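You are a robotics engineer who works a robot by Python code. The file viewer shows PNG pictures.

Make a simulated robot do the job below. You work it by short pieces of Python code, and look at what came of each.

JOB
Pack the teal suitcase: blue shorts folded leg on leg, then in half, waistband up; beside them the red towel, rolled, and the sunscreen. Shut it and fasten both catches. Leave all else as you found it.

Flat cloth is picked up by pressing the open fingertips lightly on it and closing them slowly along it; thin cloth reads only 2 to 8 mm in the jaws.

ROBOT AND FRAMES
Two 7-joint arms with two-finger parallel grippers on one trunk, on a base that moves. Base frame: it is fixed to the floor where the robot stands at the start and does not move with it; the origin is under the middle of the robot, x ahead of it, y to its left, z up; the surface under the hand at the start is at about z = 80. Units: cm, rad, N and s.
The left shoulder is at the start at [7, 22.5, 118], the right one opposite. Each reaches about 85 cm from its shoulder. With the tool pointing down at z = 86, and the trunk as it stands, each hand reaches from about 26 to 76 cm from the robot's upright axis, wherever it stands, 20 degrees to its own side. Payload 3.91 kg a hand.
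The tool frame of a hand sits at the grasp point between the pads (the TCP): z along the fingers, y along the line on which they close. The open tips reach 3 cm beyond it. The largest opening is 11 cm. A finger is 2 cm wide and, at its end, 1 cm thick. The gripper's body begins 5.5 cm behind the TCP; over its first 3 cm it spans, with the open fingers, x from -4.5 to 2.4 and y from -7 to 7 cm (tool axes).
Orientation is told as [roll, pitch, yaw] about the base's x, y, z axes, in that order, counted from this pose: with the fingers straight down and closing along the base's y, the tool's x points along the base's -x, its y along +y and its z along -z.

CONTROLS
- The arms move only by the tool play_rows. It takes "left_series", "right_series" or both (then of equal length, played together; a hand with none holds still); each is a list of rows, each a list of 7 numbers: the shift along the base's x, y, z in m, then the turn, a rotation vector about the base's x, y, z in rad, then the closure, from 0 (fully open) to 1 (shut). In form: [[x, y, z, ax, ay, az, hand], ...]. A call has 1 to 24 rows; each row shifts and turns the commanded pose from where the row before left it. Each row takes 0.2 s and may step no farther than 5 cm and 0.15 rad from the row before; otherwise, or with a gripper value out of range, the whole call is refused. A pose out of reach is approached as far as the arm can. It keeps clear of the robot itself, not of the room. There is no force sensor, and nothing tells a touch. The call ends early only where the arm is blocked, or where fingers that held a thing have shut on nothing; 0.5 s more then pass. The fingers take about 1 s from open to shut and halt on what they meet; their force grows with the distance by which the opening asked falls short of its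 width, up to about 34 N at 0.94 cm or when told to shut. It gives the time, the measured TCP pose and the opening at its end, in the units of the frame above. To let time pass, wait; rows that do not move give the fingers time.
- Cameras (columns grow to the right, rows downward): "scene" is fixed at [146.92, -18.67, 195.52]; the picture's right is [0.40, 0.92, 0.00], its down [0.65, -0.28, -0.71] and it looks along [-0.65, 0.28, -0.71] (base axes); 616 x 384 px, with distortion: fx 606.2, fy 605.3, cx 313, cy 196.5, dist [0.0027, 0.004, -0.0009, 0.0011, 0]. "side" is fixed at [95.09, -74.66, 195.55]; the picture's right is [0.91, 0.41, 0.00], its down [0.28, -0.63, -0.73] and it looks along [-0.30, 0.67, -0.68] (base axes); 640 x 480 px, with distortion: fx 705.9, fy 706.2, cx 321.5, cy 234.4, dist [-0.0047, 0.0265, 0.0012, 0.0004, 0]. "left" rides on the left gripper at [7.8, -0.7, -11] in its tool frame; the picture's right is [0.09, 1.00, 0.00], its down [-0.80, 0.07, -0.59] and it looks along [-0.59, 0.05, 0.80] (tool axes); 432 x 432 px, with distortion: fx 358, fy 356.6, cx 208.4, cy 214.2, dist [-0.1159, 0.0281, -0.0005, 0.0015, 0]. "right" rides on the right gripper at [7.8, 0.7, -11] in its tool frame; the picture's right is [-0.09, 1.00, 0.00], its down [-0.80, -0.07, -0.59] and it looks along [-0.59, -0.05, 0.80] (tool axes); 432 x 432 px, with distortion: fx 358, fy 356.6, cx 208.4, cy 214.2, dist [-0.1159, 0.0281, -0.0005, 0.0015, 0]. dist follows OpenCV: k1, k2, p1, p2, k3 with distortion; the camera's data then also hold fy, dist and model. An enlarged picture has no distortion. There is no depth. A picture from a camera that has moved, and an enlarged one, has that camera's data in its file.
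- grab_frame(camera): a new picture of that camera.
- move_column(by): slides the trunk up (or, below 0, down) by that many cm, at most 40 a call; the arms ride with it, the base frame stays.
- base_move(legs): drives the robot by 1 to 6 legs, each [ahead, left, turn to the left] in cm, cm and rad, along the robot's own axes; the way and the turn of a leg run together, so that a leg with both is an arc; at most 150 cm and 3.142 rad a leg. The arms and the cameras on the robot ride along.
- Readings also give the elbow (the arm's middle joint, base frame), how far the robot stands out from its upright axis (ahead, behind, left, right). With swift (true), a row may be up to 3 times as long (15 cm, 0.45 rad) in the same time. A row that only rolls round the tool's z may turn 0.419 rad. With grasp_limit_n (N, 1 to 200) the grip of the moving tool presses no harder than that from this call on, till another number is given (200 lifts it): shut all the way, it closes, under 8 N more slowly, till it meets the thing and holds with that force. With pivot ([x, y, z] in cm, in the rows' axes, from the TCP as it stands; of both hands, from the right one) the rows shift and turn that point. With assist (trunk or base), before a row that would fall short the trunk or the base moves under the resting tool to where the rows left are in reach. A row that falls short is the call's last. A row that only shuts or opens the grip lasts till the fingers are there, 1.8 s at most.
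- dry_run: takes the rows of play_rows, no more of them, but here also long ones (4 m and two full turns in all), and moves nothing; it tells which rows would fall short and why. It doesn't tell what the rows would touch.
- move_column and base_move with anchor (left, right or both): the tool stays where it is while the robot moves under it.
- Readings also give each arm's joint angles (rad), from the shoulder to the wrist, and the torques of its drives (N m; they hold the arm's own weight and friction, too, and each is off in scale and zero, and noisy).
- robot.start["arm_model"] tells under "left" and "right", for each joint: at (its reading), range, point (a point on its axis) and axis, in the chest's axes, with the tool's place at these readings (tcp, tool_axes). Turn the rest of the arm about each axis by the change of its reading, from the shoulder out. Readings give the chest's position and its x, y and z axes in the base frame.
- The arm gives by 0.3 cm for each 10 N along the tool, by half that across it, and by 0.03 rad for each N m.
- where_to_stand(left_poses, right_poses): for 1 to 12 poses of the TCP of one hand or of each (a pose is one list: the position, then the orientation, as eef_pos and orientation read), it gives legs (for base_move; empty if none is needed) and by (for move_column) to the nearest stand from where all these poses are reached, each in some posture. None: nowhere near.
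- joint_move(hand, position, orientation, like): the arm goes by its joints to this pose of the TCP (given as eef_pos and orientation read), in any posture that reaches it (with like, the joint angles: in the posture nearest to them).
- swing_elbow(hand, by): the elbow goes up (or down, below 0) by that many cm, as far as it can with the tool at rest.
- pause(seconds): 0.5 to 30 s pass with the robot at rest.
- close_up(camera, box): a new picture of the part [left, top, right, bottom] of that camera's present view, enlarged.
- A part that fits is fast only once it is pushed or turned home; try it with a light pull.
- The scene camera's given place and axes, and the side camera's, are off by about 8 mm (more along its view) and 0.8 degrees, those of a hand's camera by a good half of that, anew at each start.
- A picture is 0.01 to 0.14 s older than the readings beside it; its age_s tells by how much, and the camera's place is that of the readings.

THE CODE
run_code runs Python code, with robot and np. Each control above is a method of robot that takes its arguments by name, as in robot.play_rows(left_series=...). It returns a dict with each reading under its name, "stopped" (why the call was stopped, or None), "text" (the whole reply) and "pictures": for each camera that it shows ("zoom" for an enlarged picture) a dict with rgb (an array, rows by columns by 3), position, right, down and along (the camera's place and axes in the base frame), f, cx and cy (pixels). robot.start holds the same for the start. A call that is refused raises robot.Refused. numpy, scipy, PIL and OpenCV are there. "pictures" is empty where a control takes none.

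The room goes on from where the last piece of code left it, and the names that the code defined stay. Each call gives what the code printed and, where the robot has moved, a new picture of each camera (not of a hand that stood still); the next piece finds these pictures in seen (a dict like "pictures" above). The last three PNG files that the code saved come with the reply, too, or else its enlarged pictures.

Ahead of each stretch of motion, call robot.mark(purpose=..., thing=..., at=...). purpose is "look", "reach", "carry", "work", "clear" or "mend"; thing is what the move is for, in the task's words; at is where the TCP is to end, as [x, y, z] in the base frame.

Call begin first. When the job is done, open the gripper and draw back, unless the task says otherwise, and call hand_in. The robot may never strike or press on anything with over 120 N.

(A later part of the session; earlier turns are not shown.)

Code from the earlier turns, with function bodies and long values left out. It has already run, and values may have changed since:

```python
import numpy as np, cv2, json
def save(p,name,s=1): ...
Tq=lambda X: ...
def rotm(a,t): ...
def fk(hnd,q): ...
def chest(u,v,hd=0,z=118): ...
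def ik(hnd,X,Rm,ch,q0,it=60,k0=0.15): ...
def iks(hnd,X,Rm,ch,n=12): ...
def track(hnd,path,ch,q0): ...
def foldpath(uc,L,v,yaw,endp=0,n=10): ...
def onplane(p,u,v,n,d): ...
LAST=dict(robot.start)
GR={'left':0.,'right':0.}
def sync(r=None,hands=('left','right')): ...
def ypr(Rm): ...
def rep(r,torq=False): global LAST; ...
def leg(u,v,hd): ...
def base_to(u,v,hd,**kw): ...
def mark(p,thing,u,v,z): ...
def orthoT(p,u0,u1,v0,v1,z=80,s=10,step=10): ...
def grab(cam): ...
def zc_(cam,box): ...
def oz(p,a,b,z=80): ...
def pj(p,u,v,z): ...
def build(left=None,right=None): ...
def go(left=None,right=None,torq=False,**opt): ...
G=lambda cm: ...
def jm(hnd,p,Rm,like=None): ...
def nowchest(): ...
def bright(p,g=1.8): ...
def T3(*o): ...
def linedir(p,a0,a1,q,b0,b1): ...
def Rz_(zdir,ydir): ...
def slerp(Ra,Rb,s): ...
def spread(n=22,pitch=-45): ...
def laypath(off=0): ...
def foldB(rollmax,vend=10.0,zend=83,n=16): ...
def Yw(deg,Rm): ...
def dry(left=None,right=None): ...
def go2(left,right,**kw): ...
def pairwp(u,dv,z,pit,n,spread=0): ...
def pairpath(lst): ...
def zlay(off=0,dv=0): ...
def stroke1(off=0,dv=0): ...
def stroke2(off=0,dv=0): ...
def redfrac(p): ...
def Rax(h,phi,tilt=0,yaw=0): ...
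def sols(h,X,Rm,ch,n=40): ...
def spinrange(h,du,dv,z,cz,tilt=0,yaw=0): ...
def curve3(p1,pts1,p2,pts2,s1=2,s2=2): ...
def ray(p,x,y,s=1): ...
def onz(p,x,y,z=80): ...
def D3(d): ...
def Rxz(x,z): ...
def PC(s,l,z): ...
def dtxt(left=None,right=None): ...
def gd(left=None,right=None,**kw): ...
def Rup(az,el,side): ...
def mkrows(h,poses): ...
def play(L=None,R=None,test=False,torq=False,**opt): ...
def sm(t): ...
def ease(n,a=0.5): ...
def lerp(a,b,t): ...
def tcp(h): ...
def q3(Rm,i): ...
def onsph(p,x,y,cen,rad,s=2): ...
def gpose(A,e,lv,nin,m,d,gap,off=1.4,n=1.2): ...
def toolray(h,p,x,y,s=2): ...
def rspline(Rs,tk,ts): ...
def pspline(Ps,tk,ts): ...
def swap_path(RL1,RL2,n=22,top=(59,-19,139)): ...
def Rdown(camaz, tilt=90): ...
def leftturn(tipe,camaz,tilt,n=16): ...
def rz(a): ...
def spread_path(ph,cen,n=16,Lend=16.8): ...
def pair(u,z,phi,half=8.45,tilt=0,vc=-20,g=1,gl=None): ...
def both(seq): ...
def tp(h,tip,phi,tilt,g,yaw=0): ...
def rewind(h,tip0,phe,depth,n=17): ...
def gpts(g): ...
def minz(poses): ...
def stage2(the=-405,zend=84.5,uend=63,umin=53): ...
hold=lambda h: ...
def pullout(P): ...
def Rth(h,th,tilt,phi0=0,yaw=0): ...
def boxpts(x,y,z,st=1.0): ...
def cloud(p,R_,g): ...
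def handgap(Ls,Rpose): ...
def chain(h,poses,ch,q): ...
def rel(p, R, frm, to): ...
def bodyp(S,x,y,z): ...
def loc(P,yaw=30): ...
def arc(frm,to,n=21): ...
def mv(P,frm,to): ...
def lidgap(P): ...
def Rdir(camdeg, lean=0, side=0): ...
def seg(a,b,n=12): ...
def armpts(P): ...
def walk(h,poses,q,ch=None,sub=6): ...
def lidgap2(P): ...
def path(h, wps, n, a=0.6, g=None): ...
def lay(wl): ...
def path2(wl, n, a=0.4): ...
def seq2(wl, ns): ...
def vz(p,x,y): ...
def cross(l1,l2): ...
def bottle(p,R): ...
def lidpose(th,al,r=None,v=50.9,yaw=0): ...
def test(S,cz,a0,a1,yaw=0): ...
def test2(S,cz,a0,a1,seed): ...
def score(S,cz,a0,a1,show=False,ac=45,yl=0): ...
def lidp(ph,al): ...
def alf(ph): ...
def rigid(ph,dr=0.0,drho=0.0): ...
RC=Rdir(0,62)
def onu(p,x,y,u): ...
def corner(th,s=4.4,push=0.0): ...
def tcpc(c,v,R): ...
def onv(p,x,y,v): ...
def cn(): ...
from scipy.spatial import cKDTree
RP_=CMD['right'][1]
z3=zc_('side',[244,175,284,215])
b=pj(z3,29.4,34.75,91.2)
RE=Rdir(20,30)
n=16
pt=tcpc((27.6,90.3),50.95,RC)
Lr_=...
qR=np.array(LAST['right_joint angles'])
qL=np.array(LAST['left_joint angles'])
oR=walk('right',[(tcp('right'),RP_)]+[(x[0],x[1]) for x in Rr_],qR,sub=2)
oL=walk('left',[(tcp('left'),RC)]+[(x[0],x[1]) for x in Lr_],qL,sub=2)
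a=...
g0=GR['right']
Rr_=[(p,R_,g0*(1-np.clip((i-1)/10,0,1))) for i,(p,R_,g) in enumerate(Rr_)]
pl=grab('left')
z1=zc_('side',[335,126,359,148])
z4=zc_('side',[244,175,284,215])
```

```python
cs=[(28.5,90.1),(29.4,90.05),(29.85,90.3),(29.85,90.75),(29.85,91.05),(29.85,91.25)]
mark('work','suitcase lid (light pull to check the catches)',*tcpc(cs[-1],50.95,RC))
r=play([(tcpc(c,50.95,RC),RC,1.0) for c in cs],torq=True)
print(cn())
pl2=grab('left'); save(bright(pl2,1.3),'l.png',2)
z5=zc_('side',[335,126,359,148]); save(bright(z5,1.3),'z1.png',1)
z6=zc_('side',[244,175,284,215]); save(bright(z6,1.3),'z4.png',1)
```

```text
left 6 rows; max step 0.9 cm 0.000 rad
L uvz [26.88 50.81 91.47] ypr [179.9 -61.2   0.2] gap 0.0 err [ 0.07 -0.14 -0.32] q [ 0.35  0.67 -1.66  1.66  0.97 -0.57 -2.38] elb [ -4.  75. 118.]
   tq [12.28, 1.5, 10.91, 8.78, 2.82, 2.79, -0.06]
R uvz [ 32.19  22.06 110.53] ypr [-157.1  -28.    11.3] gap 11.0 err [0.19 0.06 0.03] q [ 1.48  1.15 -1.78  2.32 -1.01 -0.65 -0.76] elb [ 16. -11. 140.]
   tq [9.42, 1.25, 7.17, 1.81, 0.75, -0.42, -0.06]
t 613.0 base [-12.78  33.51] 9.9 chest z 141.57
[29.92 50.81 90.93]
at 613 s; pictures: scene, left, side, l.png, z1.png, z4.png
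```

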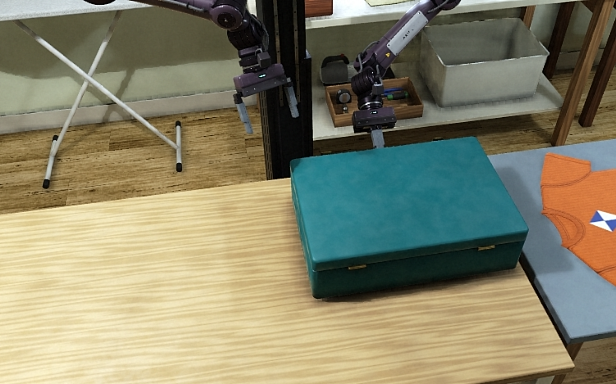

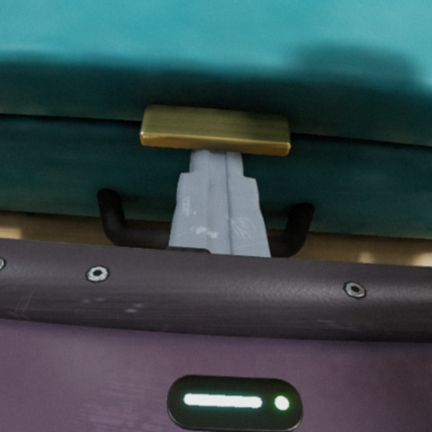

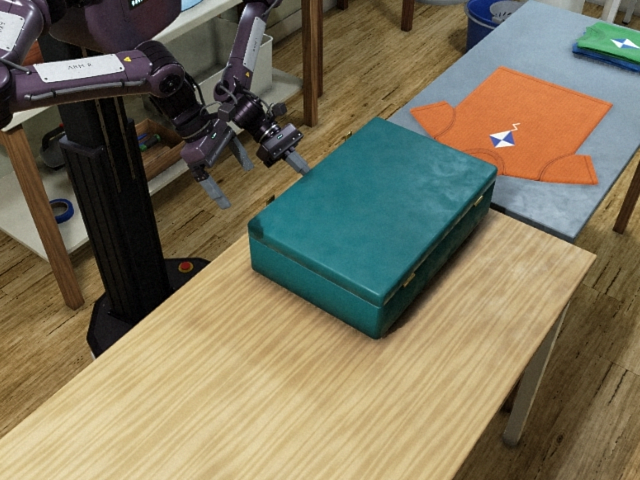

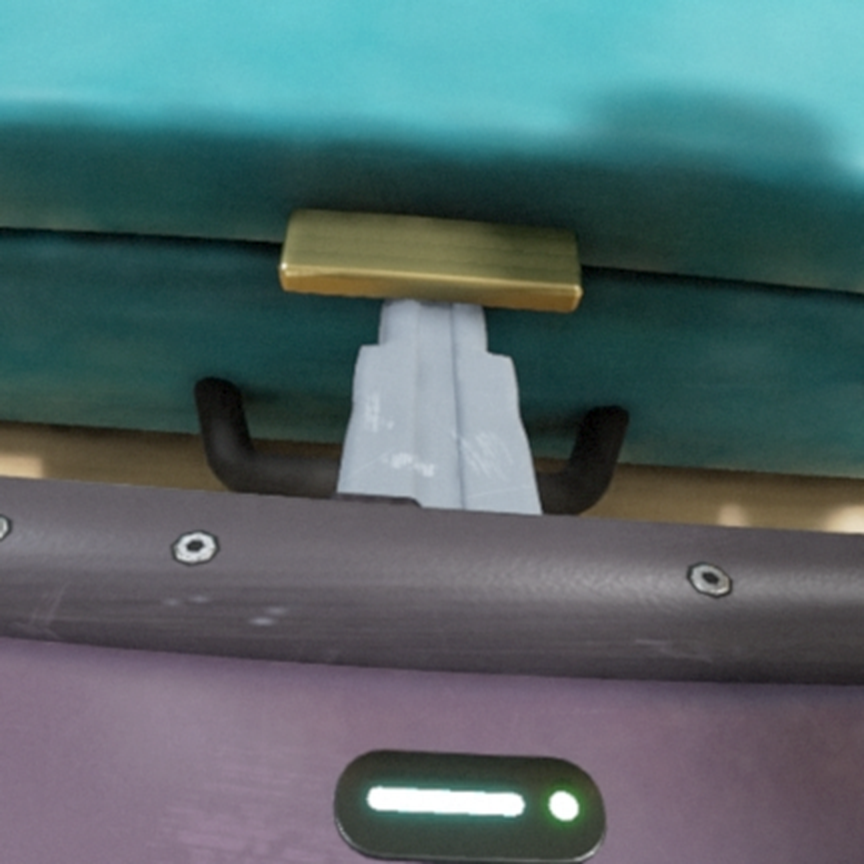

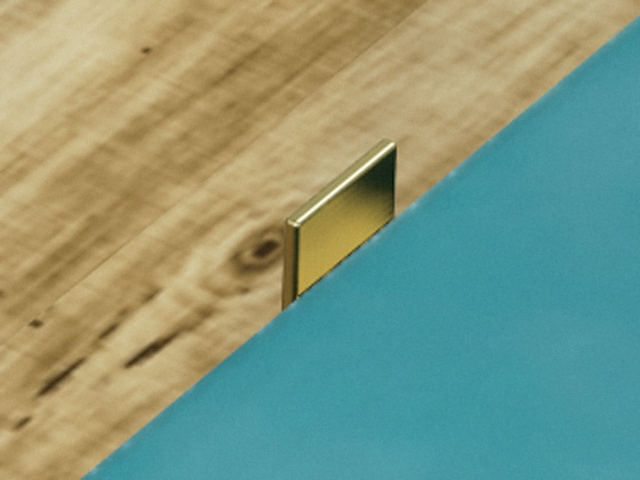

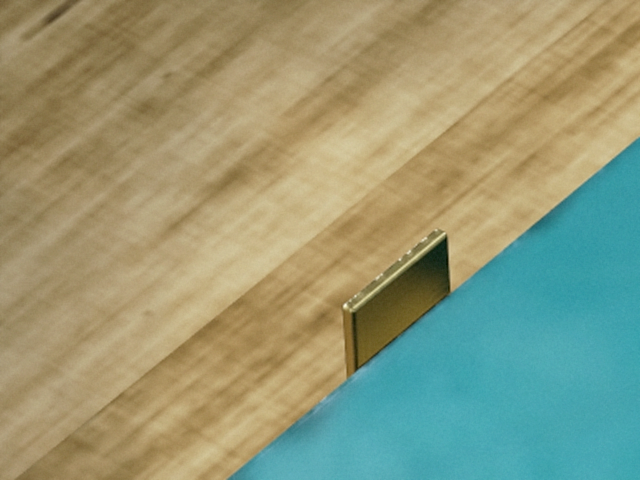

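```python
pe=np.array([17.0,56.0,100.0])
mark('clear','suitcase',*pe)
cs=[(29.85,90.95),(29.85,90.6),(29.6,90.25),(28.8,90.2),(27.6,90.5)]
L=[(tcpc(c,50.95,RC),RC,1.0) for c in cs]
p0=L[-1][0]
P=pspline([p0,p0+np.array([-3.0,0.6,1.6]),pe],np.array([0,0.27,1.0]),np.array([0.11,0.24,0.38,0.52,0.66,0.79,0.89,0.96,1.0]))
L+=[(p,RC,max(0,1-(i+1)/6)) for i,p in enumerate(P)]
print(np.round([l[0] for l in L],1))
r=play(L)
ps=grab('side'); save(bright(ps,1.0),'s.png',2)
pl=grab('left'); save(bright(pl,1.3),'l.png',2)
z7=zc_('side',[335,126,359,148]); z8=zc_('side',[244,175,284,215])
from PIL import Image
Image.fromarray(np.hstack([z7['rgb'],z8['rgb']]).astype(np.uint8)).save('zz.png')
```

```text
[[ 26.8  51.   91.5]
 [ 26.8  51.   91.1]
 [ 26.6  51.   90.8]
 [ 25.8  51.   90.7]
 [ 24.6  51.   91. ]
 [ 23.2  51.1  91.6]
 [ 21.8  51.5  92.4]
 [ 20.7  51.9  93.5]
 [ 19.6  52.6  94.7]
 [ 18.6  53.4  96. ]
 [ 17.8  54.3  97.4]
 [ 17.4  55.1  98.6]
 [ 17.1  55.6  99.5]
 [ 17.   56.  100. ]]
left 14 rows; max step 1.9 cm 0.000 rad
L uvz [ 17.16  55.87 100.06] ypr [179.9 -61.7  -0. ] gap 10.94 err [ 0.16 -0.13  0.06] q [ 0.26  1.01 -1.78  2.12  1.23 -0.47 -2.59] elb [-10.  82. 125.]
R uvz [ 32.17  22.08 110.51] ypr [-157.2  -28.    11.2] gap 11.0 err [0.17 0.08 0.01] q [ 1.47  1.15 -1.78  2.31 -1.   -0.65 -0.77] elb [ 16. -11. 140.]
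t 616.1 base [-12.77  33.51] 9.9 chest z 141.63
at 616 s; pictures: scene, left, side, s.png, l.png, zz.png
```

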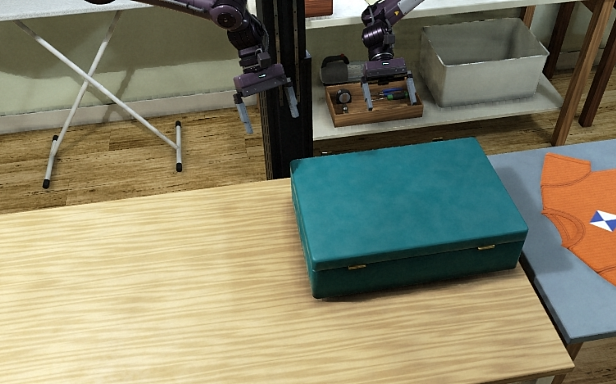

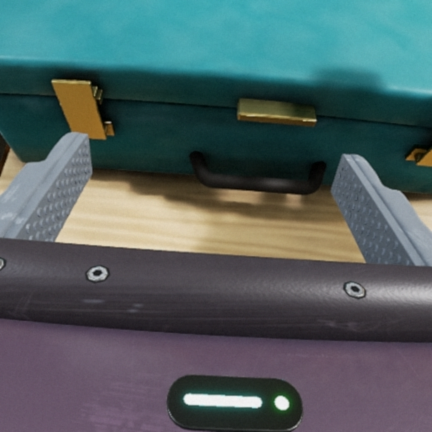

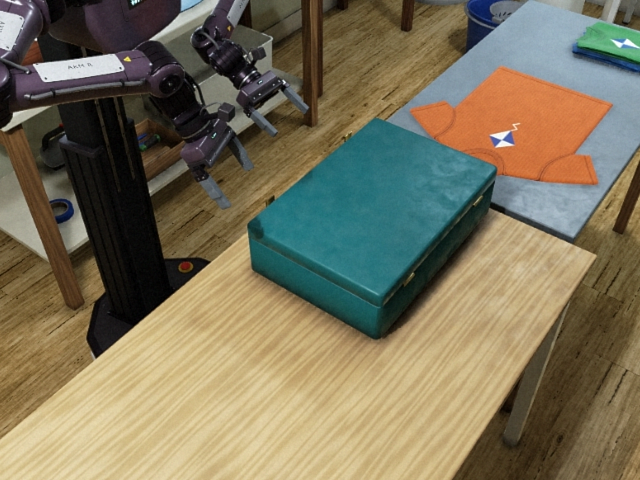

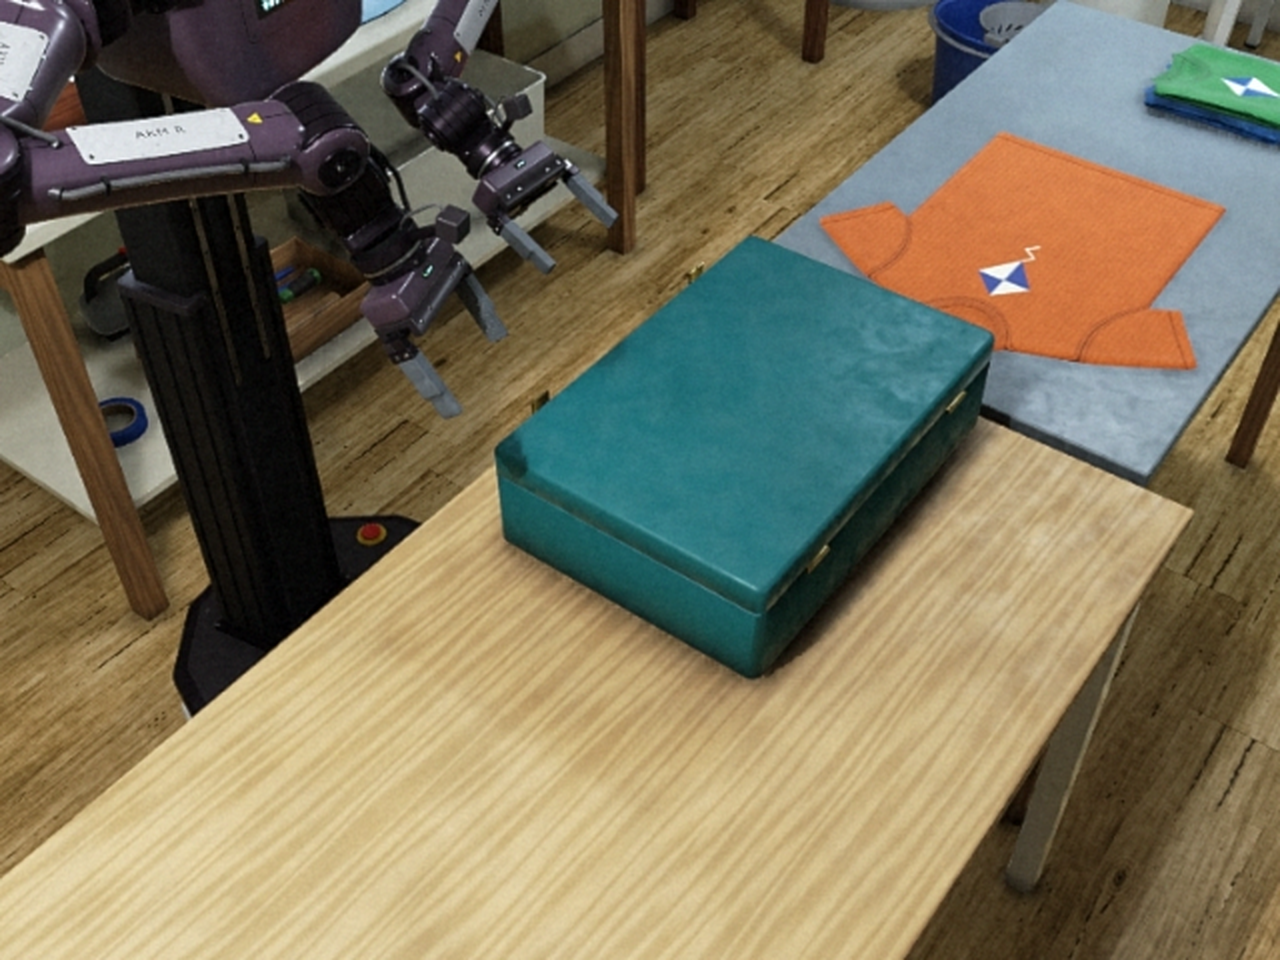

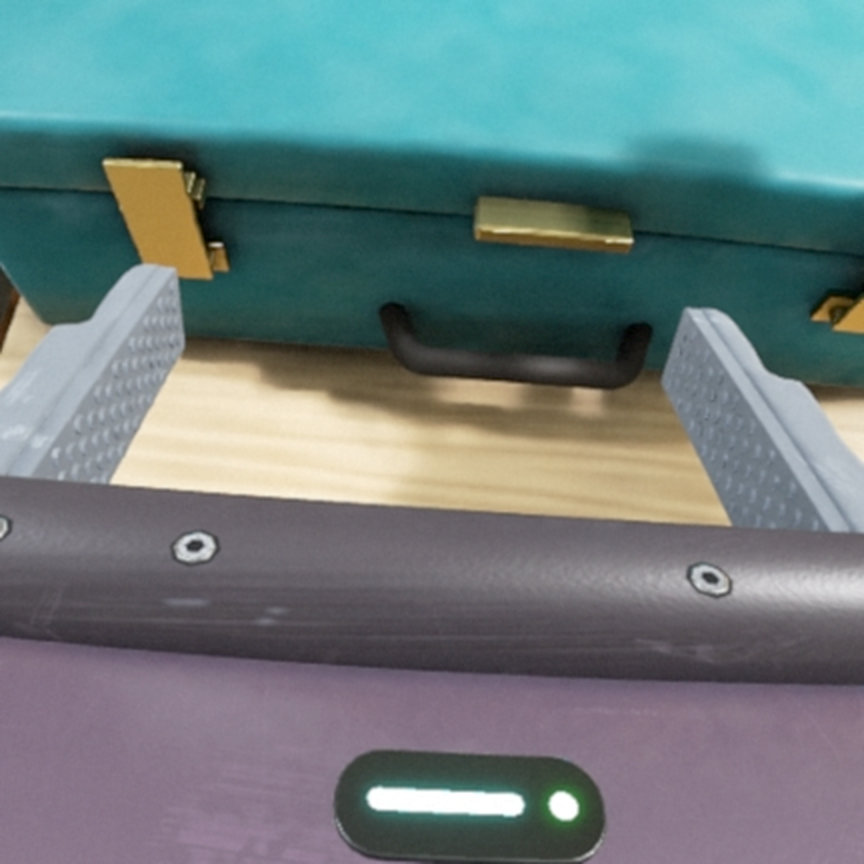

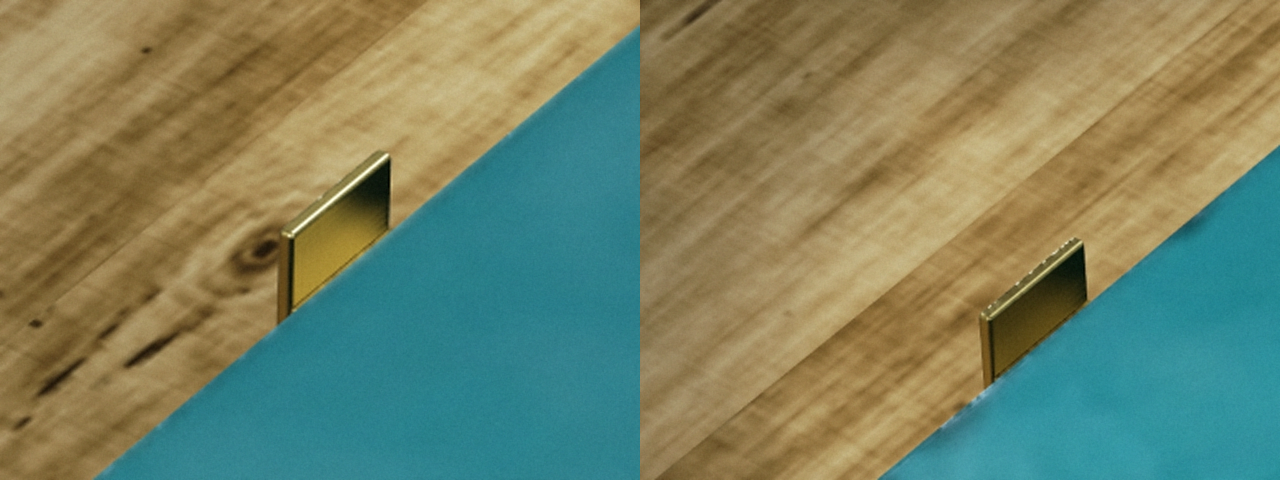

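Request:
hand_in()

```text
Handed in.
```

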